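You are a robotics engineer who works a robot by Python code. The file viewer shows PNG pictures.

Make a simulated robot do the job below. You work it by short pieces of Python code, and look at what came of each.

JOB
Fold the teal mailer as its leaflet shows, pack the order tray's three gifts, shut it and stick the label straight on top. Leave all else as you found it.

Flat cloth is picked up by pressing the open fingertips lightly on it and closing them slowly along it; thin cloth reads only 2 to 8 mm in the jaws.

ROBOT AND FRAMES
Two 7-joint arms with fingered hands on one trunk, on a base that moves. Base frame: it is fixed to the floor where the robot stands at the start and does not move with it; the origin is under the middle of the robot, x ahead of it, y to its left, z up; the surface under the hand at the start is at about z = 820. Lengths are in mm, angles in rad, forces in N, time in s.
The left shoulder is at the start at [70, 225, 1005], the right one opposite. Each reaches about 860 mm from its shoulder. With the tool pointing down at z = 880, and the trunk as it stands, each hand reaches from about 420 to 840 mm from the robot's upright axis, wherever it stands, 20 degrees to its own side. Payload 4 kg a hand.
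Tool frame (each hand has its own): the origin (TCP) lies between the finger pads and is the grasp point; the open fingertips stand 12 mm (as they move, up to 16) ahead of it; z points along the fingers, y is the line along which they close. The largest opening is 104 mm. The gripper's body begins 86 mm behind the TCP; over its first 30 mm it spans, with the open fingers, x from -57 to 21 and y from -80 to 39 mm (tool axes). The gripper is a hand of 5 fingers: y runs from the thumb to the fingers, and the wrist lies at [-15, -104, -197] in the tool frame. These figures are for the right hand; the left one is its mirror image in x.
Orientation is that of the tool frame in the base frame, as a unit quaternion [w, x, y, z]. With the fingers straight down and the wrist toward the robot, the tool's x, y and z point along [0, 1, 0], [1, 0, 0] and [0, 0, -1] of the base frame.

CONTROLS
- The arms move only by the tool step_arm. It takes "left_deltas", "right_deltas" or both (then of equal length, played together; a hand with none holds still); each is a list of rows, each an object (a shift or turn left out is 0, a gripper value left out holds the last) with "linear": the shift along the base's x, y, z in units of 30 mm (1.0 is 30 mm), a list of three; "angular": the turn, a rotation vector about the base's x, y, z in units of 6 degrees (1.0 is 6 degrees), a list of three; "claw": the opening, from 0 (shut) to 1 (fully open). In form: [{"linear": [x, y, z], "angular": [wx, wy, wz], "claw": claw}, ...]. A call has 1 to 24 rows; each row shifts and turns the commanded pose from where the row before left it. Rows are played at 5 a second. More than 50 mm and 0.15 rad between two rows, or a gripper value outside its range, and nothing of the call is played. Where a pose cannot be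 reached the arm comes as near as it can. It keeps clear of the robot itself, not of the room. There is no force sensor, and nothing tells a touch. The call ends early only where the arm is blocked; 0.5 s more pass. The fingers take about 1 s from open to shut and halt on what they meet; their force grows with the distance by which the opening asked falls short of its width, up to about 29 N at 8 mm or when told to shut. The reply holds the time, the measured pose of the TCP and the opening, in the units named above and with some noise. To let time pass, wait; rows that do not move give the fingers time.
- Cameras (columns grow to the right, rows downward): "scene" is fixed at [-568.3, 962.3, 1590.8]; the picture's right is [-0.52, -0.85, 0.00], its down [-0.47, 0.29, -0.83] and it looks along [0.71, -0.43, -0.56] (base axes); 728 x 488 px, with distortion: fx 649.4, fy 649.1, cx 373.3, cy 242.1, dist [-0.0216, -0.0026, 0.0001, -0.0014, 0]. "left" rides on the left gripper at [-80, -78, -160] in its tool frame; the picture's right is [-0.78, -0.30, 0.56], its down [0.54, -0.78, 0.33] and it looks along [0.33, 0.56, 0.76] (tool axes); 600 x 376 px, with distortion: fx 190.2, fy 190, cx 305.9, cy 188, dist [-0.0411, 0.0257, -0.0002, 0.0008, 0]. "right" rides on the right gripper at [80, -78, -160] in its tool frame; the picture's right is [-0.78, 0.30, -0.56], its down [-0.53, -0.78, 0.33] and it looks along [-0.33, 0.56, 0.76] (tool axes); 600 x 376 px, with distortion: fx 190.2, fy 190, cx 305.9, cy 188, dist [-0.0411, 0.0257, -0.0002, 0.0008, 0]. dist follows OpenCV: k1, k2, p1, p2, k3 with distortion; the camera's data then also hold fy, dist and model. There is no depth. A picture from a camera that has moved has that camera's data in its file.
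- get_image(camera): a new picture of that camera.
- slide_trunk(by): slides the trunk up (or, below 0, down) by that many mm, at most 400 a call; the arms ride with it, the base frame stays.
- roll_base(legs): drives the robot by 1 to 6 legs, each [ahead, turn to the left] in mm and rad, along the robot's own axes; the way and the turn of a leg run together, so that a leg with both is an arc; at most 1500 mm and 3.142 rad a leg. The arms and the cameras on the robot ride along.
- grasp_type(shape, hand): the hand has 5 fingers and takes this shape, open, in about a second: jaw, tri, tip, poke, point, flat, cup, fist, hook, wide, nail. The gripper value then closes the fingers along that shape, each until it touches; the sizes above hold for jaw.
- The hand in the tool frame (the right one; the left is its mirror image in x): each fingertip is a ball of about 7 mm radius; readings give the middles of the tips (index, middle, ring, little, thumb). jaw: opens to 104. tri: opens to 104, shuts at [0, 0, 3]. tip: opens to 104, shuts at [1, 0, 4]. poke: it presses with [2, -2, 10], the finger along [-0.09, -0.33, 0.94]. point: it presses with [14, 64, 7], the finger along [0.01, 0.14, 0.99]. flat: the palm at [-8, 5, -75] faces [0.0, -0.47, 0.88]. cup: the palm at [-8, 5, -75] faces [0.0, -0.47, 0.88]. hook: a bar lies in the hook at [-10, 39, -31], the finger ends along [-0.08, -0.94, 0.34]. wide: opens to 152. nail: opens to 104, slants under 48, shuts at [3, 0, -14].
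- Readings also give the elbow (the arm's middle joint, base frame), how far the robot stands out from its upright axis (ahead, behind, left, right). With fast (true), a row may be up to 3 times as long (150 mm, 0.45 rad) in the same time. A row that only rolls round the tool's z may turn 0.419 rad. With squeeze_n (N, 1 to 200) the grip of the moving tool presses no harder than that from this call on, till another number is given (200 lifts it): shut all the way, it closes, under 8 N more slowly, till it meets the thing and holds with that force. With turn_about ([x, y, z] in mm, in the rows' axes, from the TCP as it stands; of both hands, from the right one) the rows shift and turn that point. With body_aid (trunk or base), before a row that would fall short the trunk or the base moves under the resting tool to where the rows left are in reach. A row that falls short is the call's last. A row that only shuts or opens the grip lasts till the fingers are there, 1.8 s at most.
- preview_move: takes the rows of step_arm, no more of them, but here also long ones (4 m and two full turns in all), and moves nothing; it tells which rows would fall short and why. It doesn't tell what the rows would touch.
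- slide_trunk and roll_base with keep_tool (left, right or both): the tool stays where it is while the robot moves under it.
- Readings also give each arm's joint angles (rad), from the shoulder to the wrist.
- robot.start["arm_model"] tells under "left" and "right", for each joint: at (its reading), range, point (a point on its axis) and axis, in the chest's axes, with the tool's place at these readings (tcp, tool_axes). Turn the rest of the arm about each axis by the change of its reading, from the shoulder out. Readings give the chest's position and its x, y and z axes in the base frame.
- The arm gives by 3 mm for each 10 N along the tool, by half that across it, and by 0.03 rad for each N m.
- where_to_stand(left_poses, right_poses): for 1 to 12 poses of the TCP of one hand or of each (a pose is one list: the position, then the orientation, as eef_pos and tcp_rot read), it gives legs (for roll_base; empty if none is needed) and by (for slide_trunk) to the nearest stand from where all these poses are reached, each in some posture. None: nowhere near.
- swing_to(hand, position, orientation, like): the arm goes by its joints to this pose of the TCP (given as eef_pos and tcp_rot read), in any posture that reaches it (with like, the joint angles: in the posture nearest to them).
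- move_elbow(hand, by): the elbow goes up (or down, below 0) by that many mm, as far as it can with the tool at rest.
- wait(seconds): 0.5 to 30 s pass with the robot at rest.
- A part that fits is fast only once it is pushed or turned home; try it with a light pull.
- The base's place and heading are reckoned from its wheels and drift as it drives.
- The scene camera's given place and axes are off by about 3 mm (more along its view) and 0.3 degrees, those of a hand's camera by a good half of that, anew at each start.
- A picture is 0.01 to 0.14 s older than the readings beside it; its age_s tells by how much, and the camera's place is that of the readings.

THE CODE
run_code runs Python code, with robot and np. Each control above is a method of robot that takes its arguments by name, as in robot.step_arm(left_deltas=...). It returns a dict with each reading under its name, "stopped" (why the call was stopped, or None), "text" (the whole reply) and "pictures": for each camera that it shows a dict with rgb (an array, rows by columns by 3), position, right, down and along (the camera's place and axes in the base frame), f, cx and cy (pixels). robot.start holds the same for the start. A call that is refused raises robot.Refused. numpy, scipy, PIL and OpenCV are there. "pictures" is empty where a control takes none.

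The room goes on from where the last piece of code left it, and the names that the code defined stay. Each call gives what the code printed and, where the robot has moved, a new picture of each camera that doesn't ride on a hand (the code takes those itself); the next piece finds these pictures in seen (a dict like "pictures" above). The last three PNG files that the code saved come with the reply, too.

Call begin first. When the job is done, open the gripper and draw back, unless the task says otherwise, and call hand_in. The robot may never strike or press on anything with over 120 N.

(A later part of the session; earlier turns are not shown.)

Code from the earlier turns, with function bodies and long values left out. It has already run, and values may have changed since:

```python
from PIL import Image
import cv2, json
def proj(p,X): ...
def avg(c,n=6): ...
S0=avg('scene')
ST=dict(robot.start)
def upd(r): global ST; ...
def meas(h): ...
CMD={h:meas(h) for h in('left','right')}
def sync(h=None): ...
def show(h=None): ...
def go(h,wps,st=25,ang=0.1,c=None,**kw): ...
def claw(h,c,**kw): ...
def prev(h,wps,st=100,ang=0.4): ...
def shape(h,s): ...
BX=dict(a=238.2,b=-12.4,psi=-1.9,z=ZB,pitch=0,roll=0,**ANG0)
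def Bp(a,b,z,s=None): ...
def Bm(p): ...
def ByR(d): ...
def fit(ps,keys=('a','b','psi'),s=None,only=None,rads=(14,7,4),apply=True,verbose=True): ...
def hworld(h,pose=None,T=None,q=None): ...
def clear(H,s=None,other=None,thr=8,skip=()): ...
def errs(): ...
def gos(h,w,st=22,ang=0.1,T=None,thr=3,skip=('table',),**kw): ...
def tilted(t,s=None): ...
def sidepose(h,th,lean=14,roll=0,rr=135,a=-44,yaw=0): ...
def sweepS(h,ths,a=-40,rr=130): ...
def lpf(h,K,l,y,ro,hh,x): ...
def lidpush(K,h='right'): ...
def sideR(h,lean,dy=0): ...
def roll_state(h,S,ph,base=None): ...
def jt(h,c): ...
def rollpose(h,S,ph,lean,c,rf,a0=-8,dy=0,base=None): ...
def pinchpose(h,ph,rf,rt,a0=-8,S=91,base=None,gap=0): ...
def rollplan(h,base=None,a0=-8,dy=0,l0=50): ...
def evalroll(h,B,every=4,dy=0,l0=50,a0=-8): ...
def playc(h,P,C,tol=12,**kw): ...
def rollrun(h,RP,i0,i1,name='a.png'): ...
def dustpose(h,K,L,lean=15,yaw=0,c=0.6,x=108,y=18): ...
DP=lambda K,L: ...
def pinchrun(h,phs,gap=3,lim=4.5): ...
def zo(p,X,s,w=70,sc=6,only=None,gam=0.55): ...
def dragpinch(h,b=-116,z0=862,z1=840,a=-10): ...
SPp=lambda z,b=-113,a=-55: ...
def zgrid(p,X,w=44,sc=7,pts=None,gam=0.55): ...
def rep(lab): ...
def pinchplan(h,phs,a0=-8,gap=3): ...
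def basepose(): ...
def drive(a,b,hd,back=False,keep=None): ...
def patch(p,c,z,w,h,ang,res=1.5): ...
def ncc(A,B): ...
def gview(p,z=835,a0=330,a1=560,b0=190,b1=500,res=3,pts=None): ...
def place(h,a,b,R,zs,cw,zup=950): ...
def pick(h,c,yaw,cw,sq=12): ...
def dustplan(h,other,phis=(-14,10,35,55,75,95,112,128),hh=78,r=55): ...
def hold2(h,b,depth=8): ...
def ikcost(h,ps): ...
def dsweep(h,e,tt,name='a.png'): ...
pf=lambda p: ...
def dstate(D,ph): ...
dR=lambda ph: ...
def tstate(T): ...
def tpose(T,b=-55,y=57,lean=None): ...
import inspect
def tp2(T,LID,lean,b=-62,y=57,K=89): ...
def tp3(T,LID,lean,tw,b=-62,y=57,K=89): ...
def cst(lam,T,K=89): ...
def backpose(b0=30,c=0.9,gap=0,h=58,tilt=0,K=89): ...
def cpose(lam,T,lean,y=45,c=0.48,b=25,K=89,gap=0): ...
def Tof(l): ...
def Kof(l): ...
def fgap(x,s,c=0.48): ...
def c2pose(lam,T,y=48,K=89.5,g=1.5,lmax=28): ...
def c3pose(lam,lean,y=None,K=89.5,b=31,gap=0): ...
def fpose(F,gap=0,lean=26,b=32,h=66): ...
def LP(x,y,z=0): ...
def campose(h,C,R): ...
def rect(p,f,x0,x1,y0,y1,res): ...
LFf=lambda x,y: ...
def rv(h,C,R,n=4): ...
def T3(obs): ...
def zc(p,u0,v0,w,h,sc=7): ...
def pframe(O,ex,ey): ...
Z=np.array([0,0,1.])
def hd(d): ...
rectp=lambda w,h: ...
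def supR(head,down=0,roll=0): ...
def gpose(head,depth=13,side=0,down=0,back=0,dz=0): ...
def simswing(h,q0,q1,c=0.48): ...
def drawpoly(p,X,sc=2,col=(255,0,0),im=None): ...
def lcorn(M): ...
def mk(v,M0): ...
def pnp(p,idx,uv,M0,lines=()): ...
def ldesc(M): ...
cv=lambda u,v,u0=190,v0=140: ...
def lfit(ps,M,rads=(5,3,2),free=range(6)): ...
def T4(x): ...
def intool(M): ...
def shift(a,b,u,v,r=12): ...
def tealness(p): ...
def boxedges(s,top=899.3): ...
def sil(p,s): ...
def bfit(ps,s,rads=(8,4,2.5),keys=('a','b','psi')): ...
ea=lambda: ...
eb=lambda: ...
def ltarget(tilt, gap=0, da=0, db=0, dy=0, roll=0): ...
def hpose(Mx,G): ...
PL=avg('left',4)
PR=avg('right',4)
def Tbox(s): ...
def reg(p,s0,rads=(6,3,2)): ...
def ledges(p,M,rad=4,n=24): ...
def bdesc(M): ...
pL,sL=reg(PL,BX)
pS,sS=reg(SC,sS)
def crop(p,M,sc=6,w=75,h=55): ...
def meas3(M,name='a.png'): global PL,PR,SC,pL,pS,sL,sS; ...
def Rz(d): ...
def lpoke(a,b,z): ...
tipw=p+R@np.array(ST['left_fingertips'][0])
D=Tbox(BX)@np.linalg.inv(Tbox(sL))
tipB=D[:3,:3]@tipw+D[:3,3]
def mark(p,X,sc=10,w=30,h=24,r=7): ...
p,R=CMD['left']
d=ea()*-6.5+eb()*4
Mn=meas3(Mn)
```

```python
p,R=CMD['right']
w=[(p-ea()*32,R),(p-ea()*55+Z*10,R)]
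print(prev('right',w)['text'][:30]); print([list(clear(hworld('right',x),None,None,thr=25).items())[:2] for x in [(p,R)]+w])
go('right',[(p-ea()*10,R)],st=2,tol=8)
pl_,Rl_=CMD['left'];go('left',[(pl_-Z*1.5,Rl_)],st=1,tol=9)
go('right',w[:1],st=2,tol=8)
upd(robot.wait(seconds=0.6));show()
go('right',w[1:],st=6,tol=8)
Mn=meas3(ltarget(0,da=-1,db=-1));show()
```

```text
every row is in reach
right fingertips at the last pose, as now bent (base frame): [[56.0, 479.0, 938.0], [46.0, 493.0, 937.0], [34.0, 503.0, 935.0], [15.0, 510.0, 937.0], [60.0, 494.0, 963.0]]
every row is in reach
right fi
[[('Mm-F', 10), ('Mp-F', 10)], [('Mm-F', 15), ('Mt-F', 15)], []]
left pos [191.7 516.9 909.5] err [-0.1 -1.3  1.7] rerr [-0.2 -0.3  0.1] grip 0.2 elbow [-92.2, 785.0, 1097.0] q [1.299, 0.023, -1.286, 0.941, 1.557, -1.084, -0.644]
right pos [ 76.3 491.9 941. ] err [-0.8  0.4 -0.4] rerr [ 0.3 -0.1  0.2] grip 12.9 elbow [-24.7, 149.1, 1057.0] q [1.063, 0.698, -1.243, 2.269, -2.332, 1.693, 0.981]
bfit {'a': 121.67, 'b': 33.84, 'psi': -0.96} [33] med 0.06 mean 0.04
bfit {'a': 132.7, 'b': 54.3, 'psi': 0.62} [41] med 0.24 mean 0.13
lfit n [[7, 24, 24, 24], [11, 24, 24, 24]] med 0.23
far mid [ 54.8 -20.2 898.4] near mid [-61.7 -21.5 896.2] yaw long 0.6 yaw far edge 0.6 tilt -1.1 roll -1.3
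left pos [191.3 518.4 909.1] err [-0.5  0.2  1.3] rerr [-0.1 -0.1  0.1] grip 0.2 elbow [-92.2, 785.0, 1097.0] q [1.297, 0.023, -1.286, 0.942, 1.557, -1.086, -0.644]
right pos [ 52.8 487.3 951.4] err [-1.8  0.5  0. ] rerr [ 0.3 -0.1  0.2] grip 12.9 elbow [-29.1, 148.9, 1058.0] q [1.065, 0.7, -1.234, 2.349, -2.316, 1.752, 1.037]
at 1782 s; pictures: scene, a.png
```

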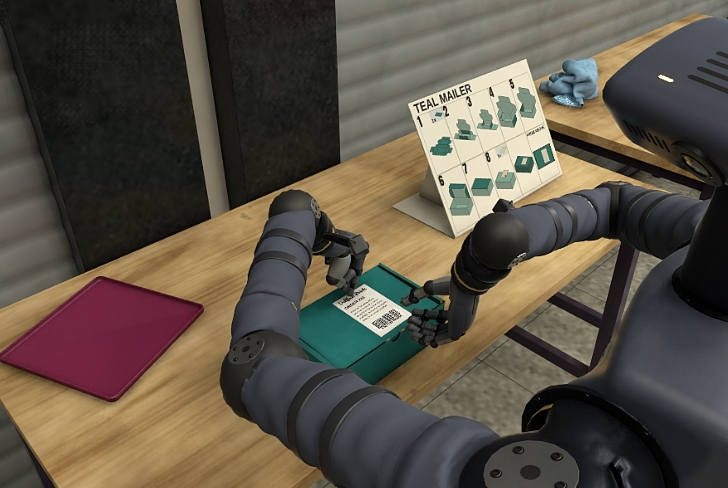

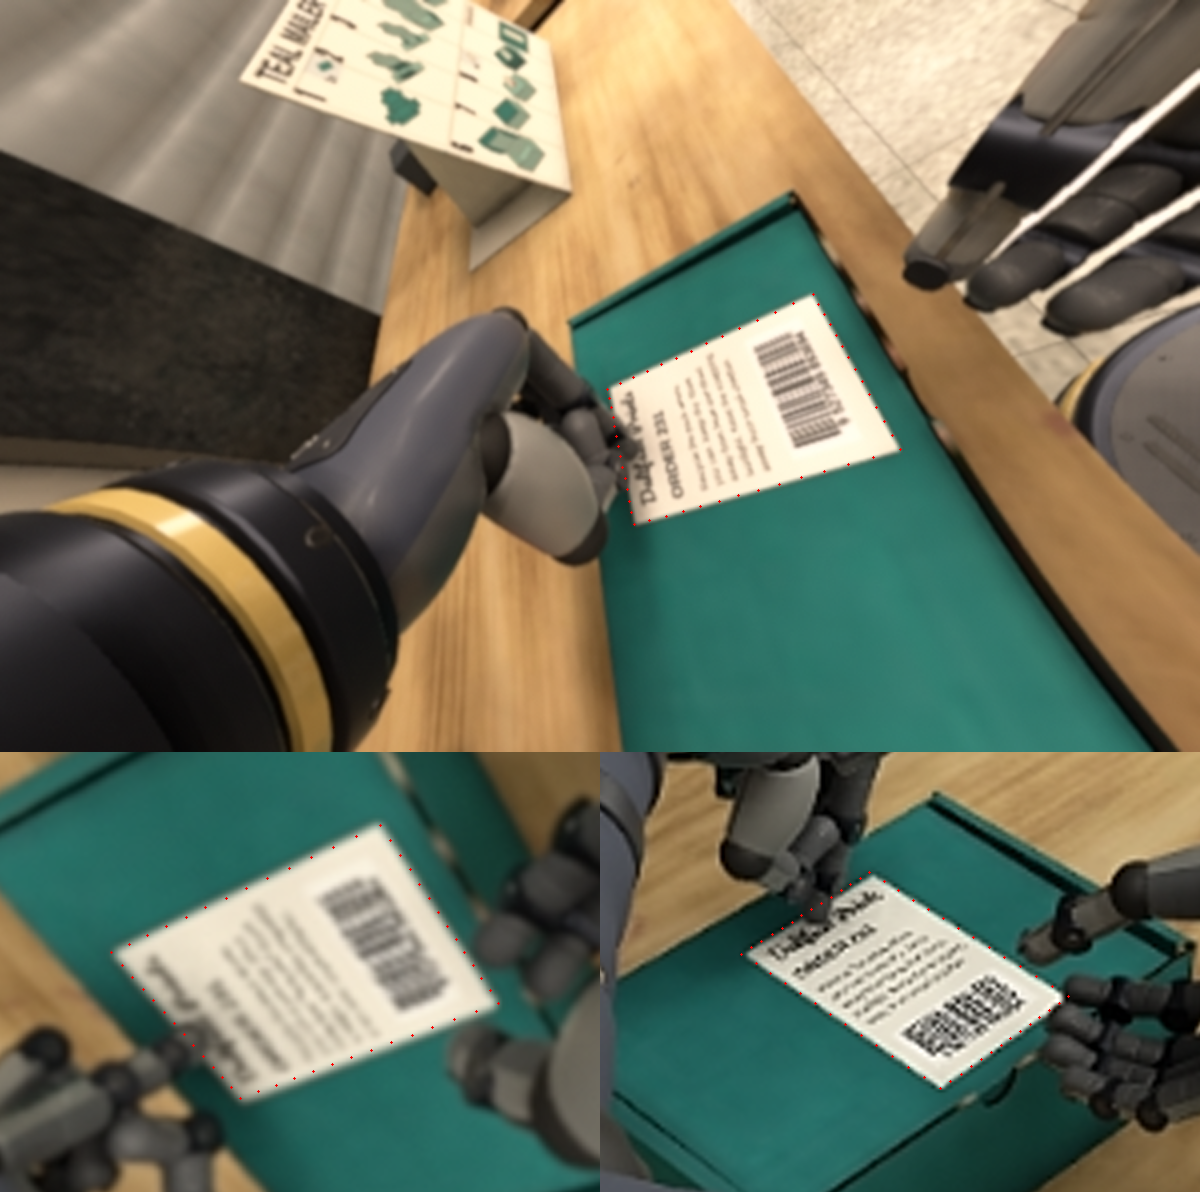

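```python
p,R=CMD['right']
w=[(p+Z*30-eb()*40,R),(Bp(-70,-190,1010),R)]
print(prev('right',w)['text'][:30]); gos('right',w,st=15,thr=10)
def press(a,b,F=3.6,hold=1.2,z0=913,zmin=893):
    go('left',[lpoke(a,b,z0+4),lpoke(a,b,z0-4)],st=10,tol=9)
    z=z0-4;log=[]
    while z>zmin:
        z-=2.0;go('left',[lpoke(a,b,z)],st=2,tol=12);e=(meas('left')[0]-CMD['left'][0])[2];log.append((z,round(float(e),1)))
        if e>F: break
    upd(robot.wait(seconds=hold));e=(meas('left')[0]-CMD['left'][0])[2]
    print((a,b),log,'held',round(float(e),1),'tip z',round(float(z+e),1))
    go('left',[lpoke(a,b,z0+4)],st=4,tol=12)
p,R=CMD['left'];go('left',[(p+Z*12,R)],st=3,tol=9)
press(-1,-20)
Mn=meas3(Mn);show()
```

```text
every row is in reach
right fingertips at the last pose, as now bent (base frame): [[113.0, 319.0, 997.0], [104.0, 333.0, 995.0], [91.0, 344.0, 994.0], [72.0, 351.0, 996.0], [118.0, 334.0, 1022.0]]
every row is in reach
right fi
(-1, -20) [(907.0, -1.6), (905.0, 0.5), (903.0, 2.2), (901.0, 4.2)] held 4.1 tip z 905.1
bfit {'a': 122.41, 'b': 35.76, 'psi': -1.05} [52] med 0.17 mean 0.34
bfit {'a': 132.99, 'b': 54.53, 'psi': 0.67} [70] med 0.23 mean 0.1
lfit n [[0, 16, 24, 20], [2, 17, 24, 23]] med 0.16
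far mid [ 53.2 -21.2 897.6] near mid [-63.3 -22.1 897. ] yaw long 0.4 yaw far edge 0.5 tilt -0.3 roll -1.1
left pos [147.5 504.9 919.8] err [ 0.5 -0.4 -0.5] rerr [0.1 0.  0.1] grip 0.2 elbow [-104.5, 819.8, 1098.7] q [1.306, 0.127, -1.353, 1.23, 1.51, -1.051, -0.424]
right pos [ 112.2  326.4 1010.8] err [-0.6 -0.7  0.8] rerr [ 0.3 -0.   0.4] grip 12.9 elbow [-132.5, 4.1, 1139.9] q [1.054, 1.292, -0.96, 2.339, -1.951, 1.461, 0.583]
at 1794 s; pictures: scene, a.png
```

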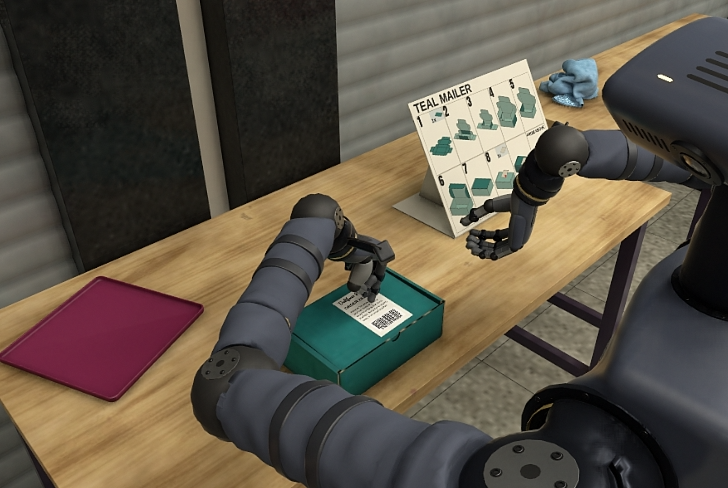

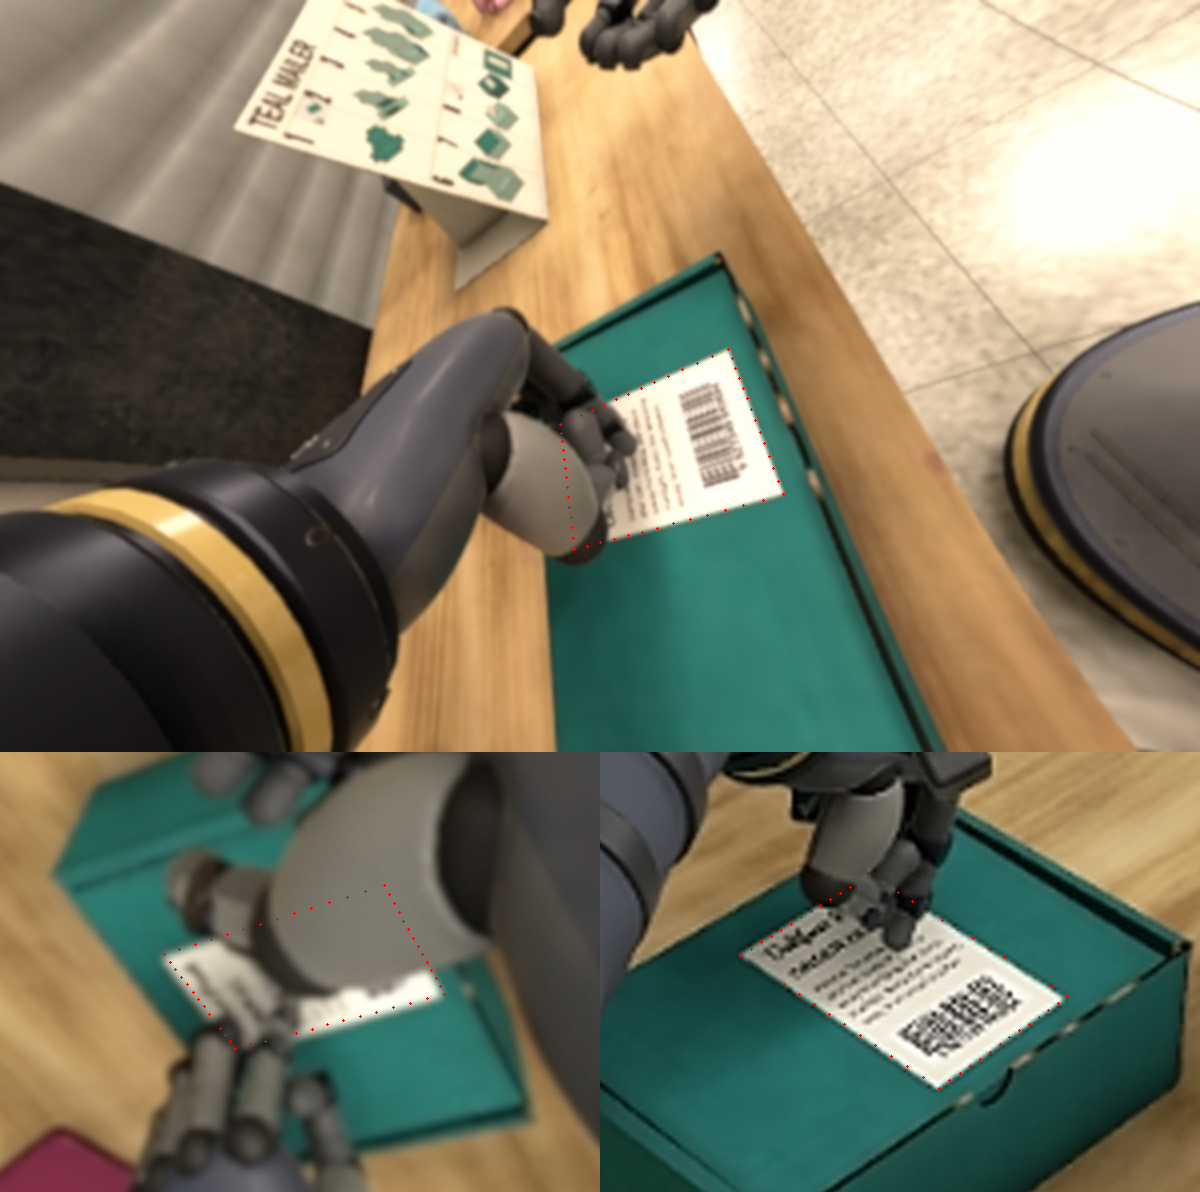

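```python
for a,b in [(40,-45),(40,4),(-46,4),(-46,-20),(-46,-45),(-3,-45),(-3,4)]:
    press(a,b,F=3.2,hold=1.0)
x=lpoke(80,60,990)
gos('left',[lpoke(0,10,950),x],st=15,thr=5)
upd(robot.wait(seconds=1))
Mn=meas3(Mn);show()
```

```text
(40, -45) [(907.0, 0.4), (905.0, 2.2), (903.0, 2.0), (901.0, 4.2)] held 5.1 tip z 906.1
(40, 4) [(907.0, -0.6), (905.0, 1.4), (903.0, 3.1), (901.0, 4.9)] held 5.1 tip z 906.1
(-46, 4) [(907.0, -2.0), (905.0, -1.0), (903.0, 0.7), (901.0, 2.5), (899.0, 4.6)] held 4.5 tip z 903.5
(-46, -20) [(907.0, -1.1), (905.0, -1.6), (903.0, 0.8), (901.0, 2.7), (899.0, 3.0), (897.0, 4.9)] held 5.1 tip z 902.1
(-46, -45) [(907.0, -1.1), (905.0, 0.6), (903.0, -0.2), (901.0, 2.1), (899.0, 4.0)] held 4.5 tip z 903.5
(-3, -45) [(907.0, -1.5), (905.0, 0.7), (903.0, 2.3), (901.0, 4.3)] held 3.9 tip z 904.9
(-3, 4) [(907.0, -1.2), (905.0, 0.0), (903.0, 2.2), (901.0, 3.9)] held 4.4 tip z 905.4
bfit {'a': 121.35, 'b': 36.05, 'psi': -1.1} [82] med 0.25 mean 0.33
bfit {'a': 132.81, 'b': 54.68, 'psi': 0.64} [87] med 0.23 mean 0.07
lfit n [[24, 24, 24, 24], [24, 24, 24, 24]] med 0.17
far mid [ 54.  -21.5 897.4] near mid [-62.4 -21.8 896.4] yaw long 0.1 yaw far edge 0.1 tilt -0.5 roll -1.1
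left pos [208.2 598.8 992.5] err [-1.7 -1.4 -0.8] rerr [0.1 0.  0.2] grip 0.2 elbow [-98.8, 830.4, 1151.9] q [1.456, 0.15, -1.299, 0.92, 1.745, -1.208, -0.744]
right pos [ 112.2  328.5 1009.8] err [-0.6  1.4 -0.2] rerr [0.4 0.  0.3] grip 12.9 elbow [-133.0, 2.1, 1155.2] q [1.182, 1.314, -1.122, 2.339, -1.953, 1.407, 0.602]
at 1844 s; pictures: scene, a.png
```

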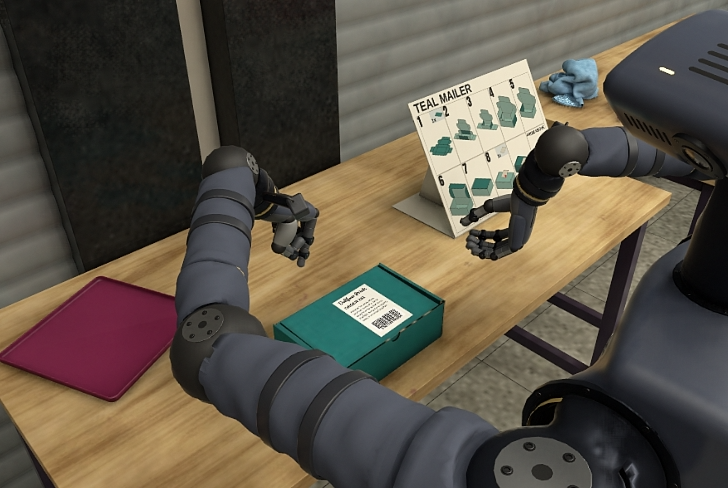

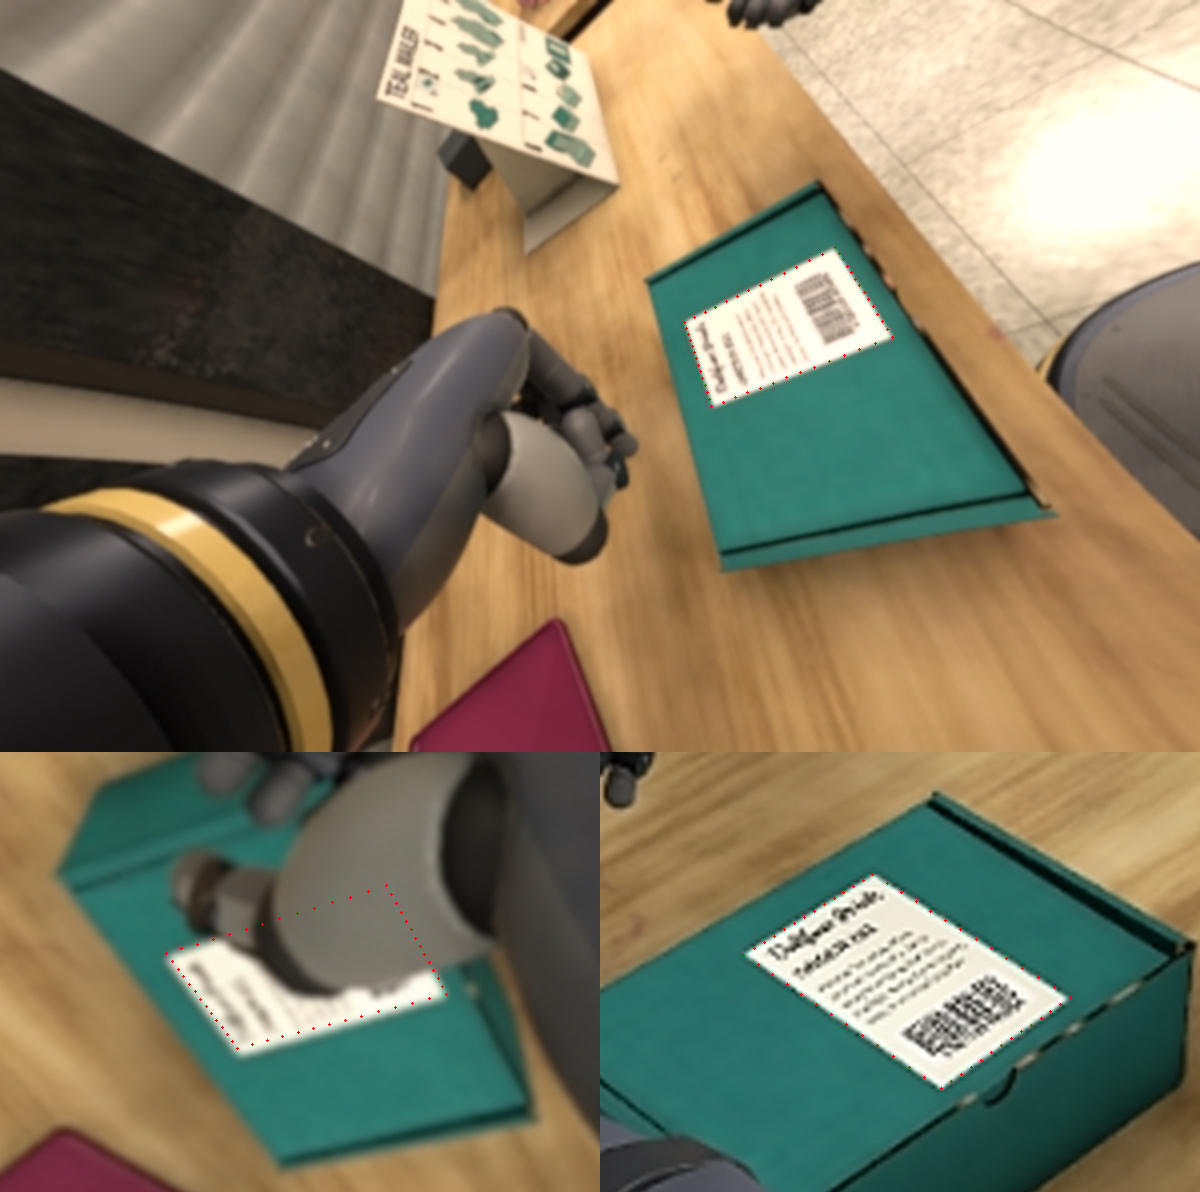

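```python
gos('left',[lpoke(0,0,950),lpoke(-4,-20,915)],st=15,thr=3)
go('left',[lpoke(-4,-20,907),lpoke(-4,-20,903.5)],st=2,tol=9);upd(robot.wait(seconds=0.5));show()
go('left',[lpoke(6,-20,903.8)],st=1.5,tol=12);upd(robot.wait(seconds=0.5));show();print(ST['left_fingertips'][0])
go('left',[lpoke(5,-20,918)],st=3,tol=12)
gos('left',[lpoke(5,10,950),lpoke(80,60,990)],st=15,thr=3)
upd(robot.wait(seconds=1))
sL=bfit([avg('left',2)],sL,rads=(9,5,3));sS=bfit([avg('scene',2)],sS,rads=(7,4,2))
Mn=meas3(Mn);show()
```

```text
left pos [143.3 502.2 909.3] err [-0.8 -2.5  2.5] rerr [-0.2 -0.3  0.1] grip 0.2 elbow [-105.0, 824.7, 1112.2] q [1.339, 0.143, -1.456, 1.244, 1.573, -0.965, -0.419]
right pos [ 112.3  327.7 1010.7] err [-0.5  0.6  0.7] rerr [ 0.3 -0.   0.4] grip 12.9 elbow [-131.3, 3.2, 1154.8] q [1.187, 1.314, -1.119, 2.339, -1.946, 1.412, 0.6]
left pos [150.7 505.3 908.3] err [-3.1 -1.4  1.2] rerr [0.  0.  0.1] grip 0.2 elbow [-100.8, 819.1, 1112.1] q [1.339, 0.124, -1.443, 1.192, 1.592, -0.979, -0.459]
right pos [ 111.9  327.9 1011.2] err [-0.9  0.8  1.2] rerr [ 0.3 -0.   0.4] grip 12.9 elbow [-131.3, 3.2, 1154.8] q [1.187, 1.314, -1.119, 2.339, -1.944, 1.414, 0.6]
[-2.2, 1.3, 3.3]
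bfit {'a': 122.99, 'b': 35.28, 'psi': -1.17} [88] med 0.48 mean 0.5
bfit {'a': 132.85, 'b': 54.73, 'psi': 0.61} [89] med 0.25 mean 0.05
bfit {'a': 122.9, 'b': 35.25, 'psi': -1.18} [82] med 0.4 mean 0.39
bfit {'a': 132.82, 'b': 54.74, 'psi': 0.63} [89] med 0.25 mean 0.04
lfit n [[24, 24, 24, 24], [24, 24, 24, 24]] med 0.18
far mid [ 54.2 -21.6 897.2] near mid [-62.4 -21.8 896.4] yaw long 0.1 yaw far edge 0.1 tilt -0.4 roll -1.1
left pos [208.  600.1 991.1] err [-1.9 -0.1 -2.2] rerr [ 0.1 -0.1  0.1] grip 0.2 elbow [-98.4, 831.4, 1154.0] q [1.466, 0.157, -1.309, 0.927, 1.758, -1.208, -0.74]
right pos [ 111.7  327.3 1010. ] err [-1.1  0.2  0. ] rerr [0.4 0.  0.3] grip 12.9 elbow [-130.1, 3.5, 1154.4] q [1.192, 1.314, -1.115, 2.339, -1.941, 1.417, 0.6]
at 1856 s; pictures: scene, a.png
```

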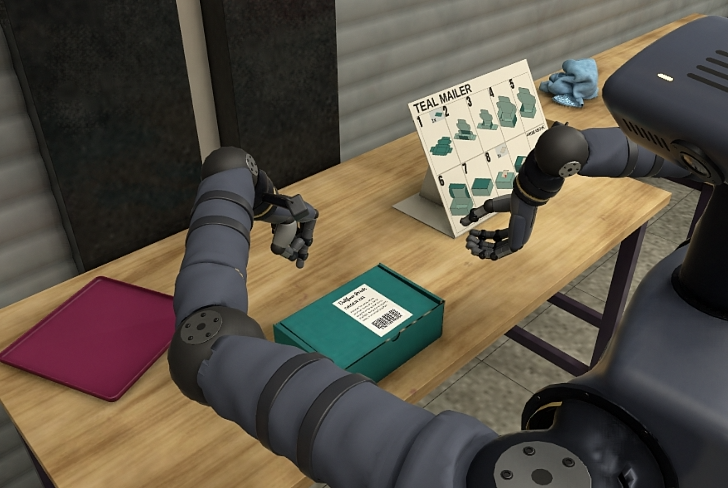

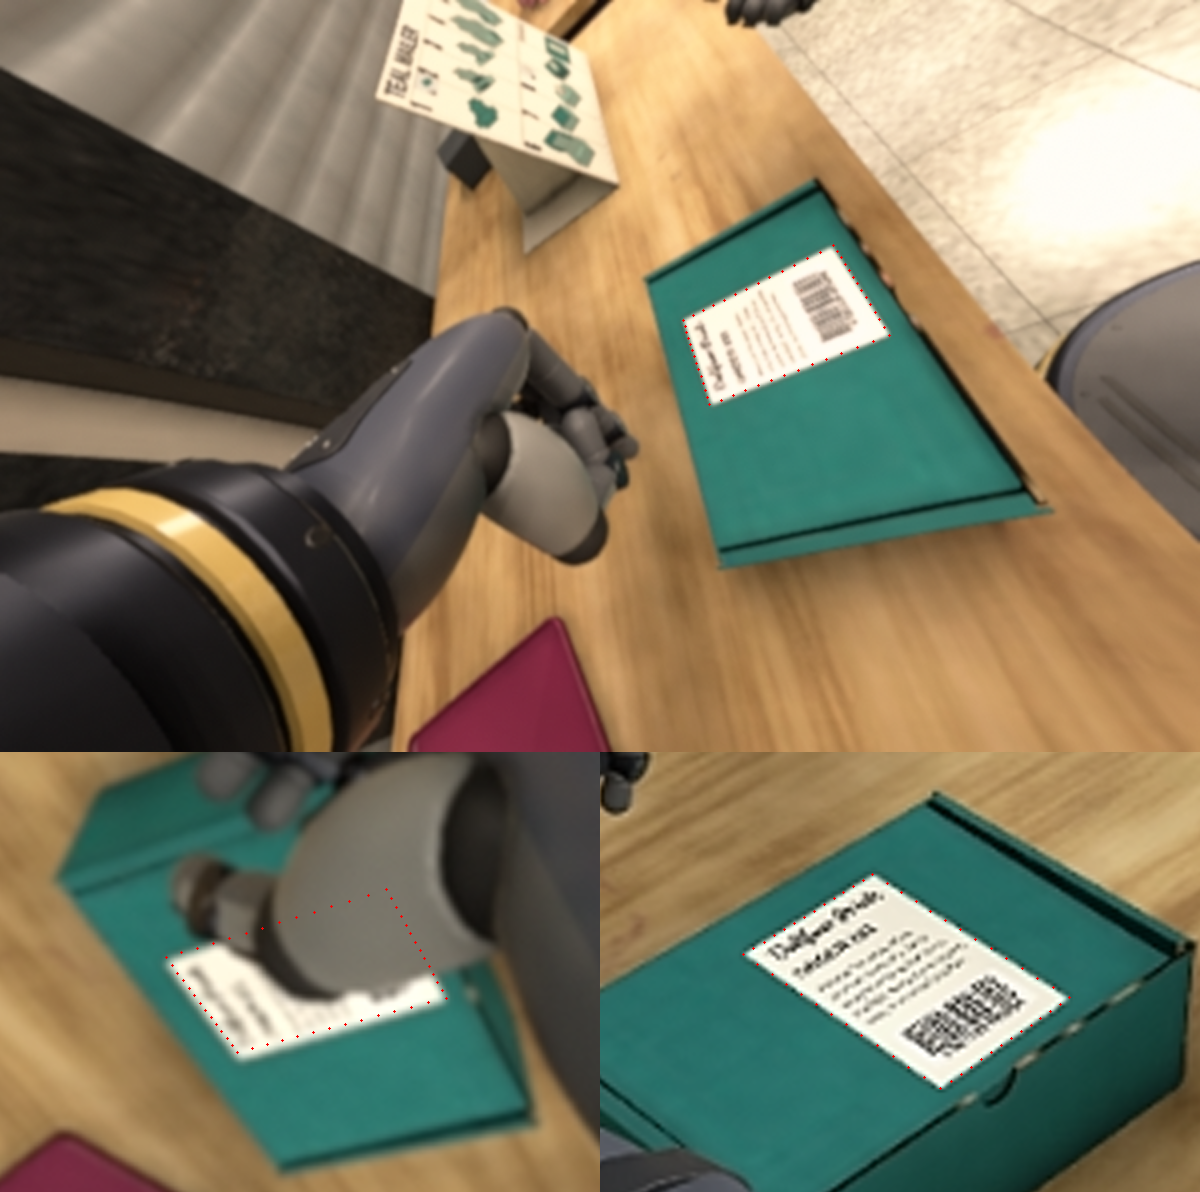

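```python
w=[(Bp(0,170,1050),ByR(-50)),(Bp(-60,260,1080),ByR(-30))]
print(prev('left',w)['text'][:30]); gos('left',w,thr=25)
shape('jaw','left') if list(inspect.signature(shape).parameters)[0]!='h' else shape('left','jaw')
sync()
claw('left',1.0,squeeze_n=200)
p,R=CMD['right'];w=[(Bp(-80,-260,1070),R)]
print(prev('right',w)['text'][:30]); gos('right',w,thr=25)
claw('right',1.0,squeeze_n=200)
upd(robot.wait(seconds=12));show()
PL=avg('left',4);PR=avg('right',4);SC=avg('scene',4)
pL,sL=reg(PL,sL,rads=(7,4,2));pS,sS=reg(SC,sS,rads=(4,2))
Mf=lfit([pL,pS],Mn,rads=(4,2,1.5));bdesc(Mf)
s=fit([pL,pS],keys=['F','K'],rads=(4,2),apply=False,s=dict(BX,LID=91.5))
topf=lambda x,y:np.array([Bp(b_,-a_,897.5) for a_,b_ in zip(x,y)])
Image.fromarray(np.hstack([rect(pL,topf,-140,140,-95,95,2),rect(pS,topf,-140,140,-95,95,2)])).save('b.png')
Image.fromarray(np.vstack([cv2.resize(q_['rgb'].astype(np.uint8),None,fx=1.6,fy=1.6,interpolation=cv2.INTER_CUBIC) for q_ in (PL,PR)])).save('a.png')
print([shift(S0,SC,*uv) for uv in [(425,108),(455,95),(410,205),(520,68),(570,80),(102,280),(200,308),(115,396)]])
```

```text
every row is in reach
left fingertips at the last pose, as now bent (base frame): [[27.0, 768.0, 1075.0], [28.0, 779.0, 1125.0], [30.0, 795.0, 1133.0], [32.0, 807.0, 1140.0], [23.0, 765.0, 1119.0]]
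every row is in reach
left fin
left jaw [[-4.8, 53.8, 3.8], [11.1, 51.3, 3.8], [26.2, 51.7, 1.6], [42.4, 47.3, -14.3], [-0.4, -57.2, 2.0]] 94.6
every row is in reach
right fingertips at the last pose, as now bent (base frame): [[119.0, 248.0, 1057.0], [110.0, 262.0, 1055.0], [97.0, 273.0, 1054.0], [78.0, 280.0, 1056.0], [124.0, 263.0, 1082.0]]
every row is in reach
right fi
left pos [  27.7  768.2 1076. ] err [ 0.  -0.1  0. ] rerr [0.  0.  0.1] grip 97.7 elbow [-280.5, 1028.1, 1204.3] q [1.665, 0.993, -1.374, 2.051, 1.422, -1.229, 0.541]
right pos [ 117.7  253.4 1069.4] err [ 0.4 -3.2 -0.6] rerr [-0.1  0.  -0. ] grip 96.7 elbow [-190.8, -27.9, 1182.6] q [1.288, 1.531, -1.019, 2.26, -1.681, 1.419, 0.33]
bfit {'a': 122.47, 'b': 34.54, 'psi': -0.94} [128] med 0.26 mean 0.42
bfit {'a': 133.18, 'b': 54.25, 'psi': 0.55} [131] med 0.25 mean 0.12
lfit n [[24, 24, 24, 24], [24, 24, 24, 24]] med 0.16
far mid [ 52.3 -19.5 899.3] near mid [-64.2 -19.2 898.3] yaw long -0.1 yaw far edge -0.2 tilt -0.5 roll -1.1
fit {'F': (86.7, 0.5), 'K': (90.2, 0.2)} n [349, 298] med 0.62
[(np.int64(0), np.int64(0), 1.0), (np.int64(0), np.int64(0), 0.98), (np.int64(0), np.int64(0), 1.0), (np.int64(0), np.int64(0), 0.96), (np.int64(0), np.int64(0), 0.83), (np.int64(-3), np.int64(1), 0.96), (np.int64(-6), np.int64(8), 0.44), (np.int64(-8), np.int64(-8), 0.44)]
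at 1887 s; pictures: scene, b.png, a.png
```

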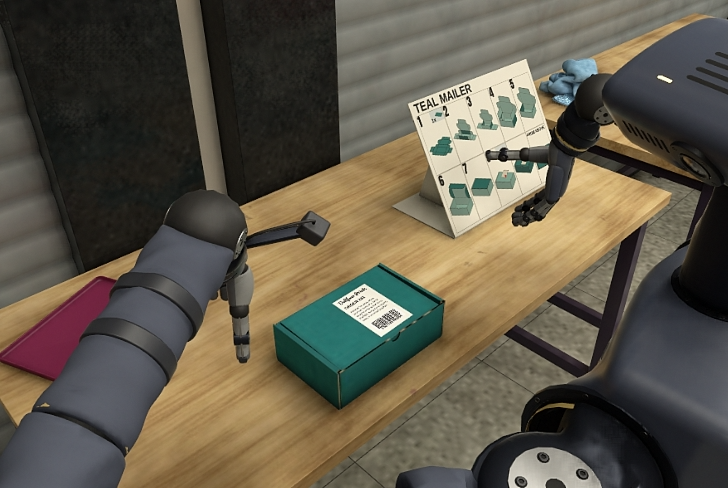

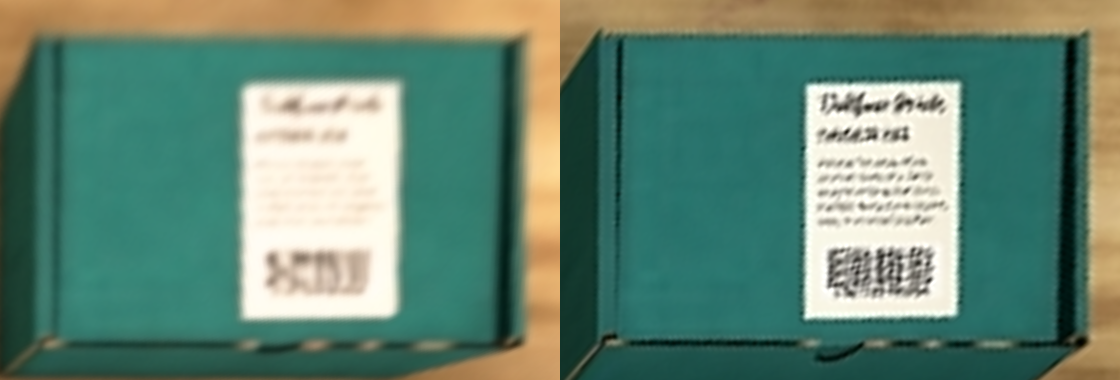

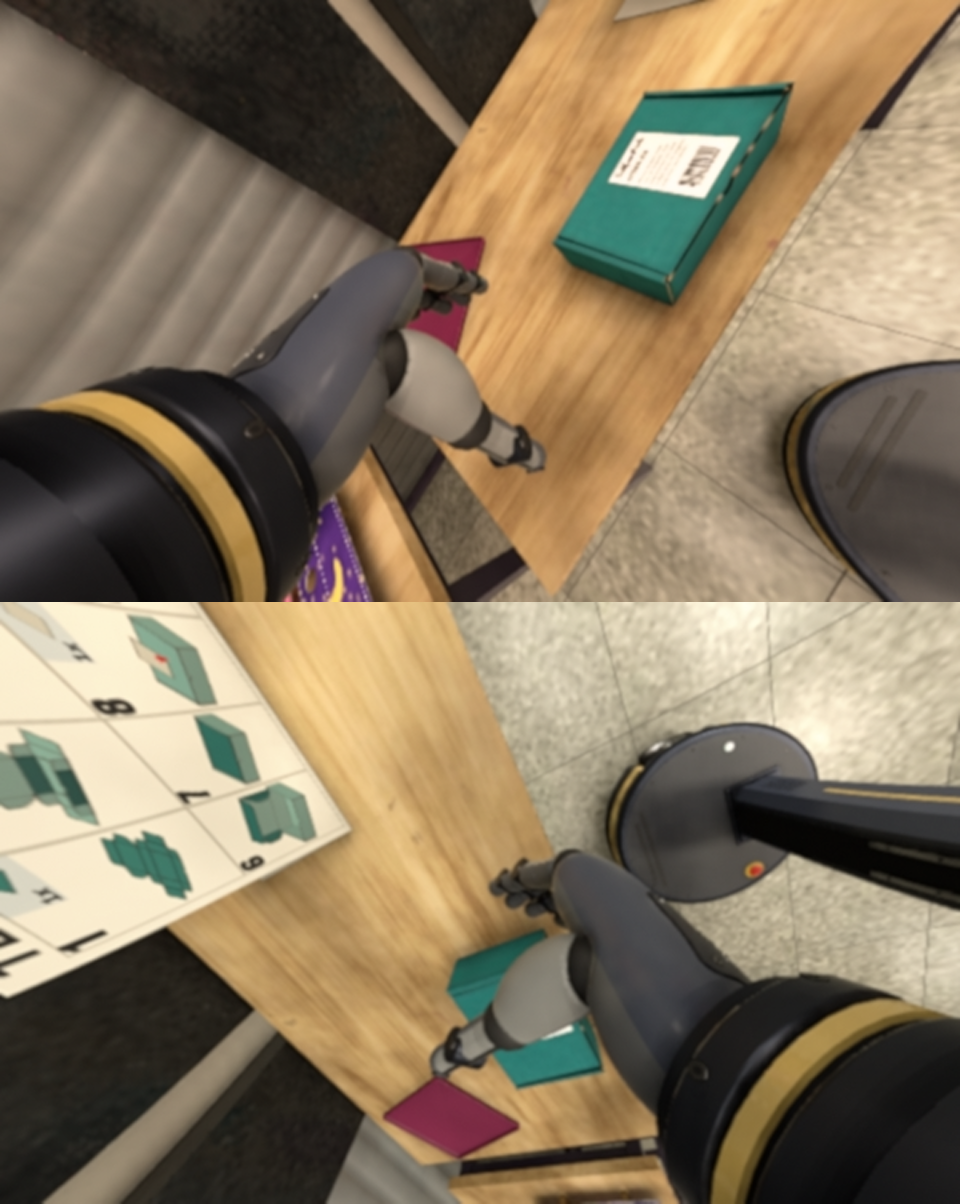

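Request:
hand_in()

```text
Handed in.
```

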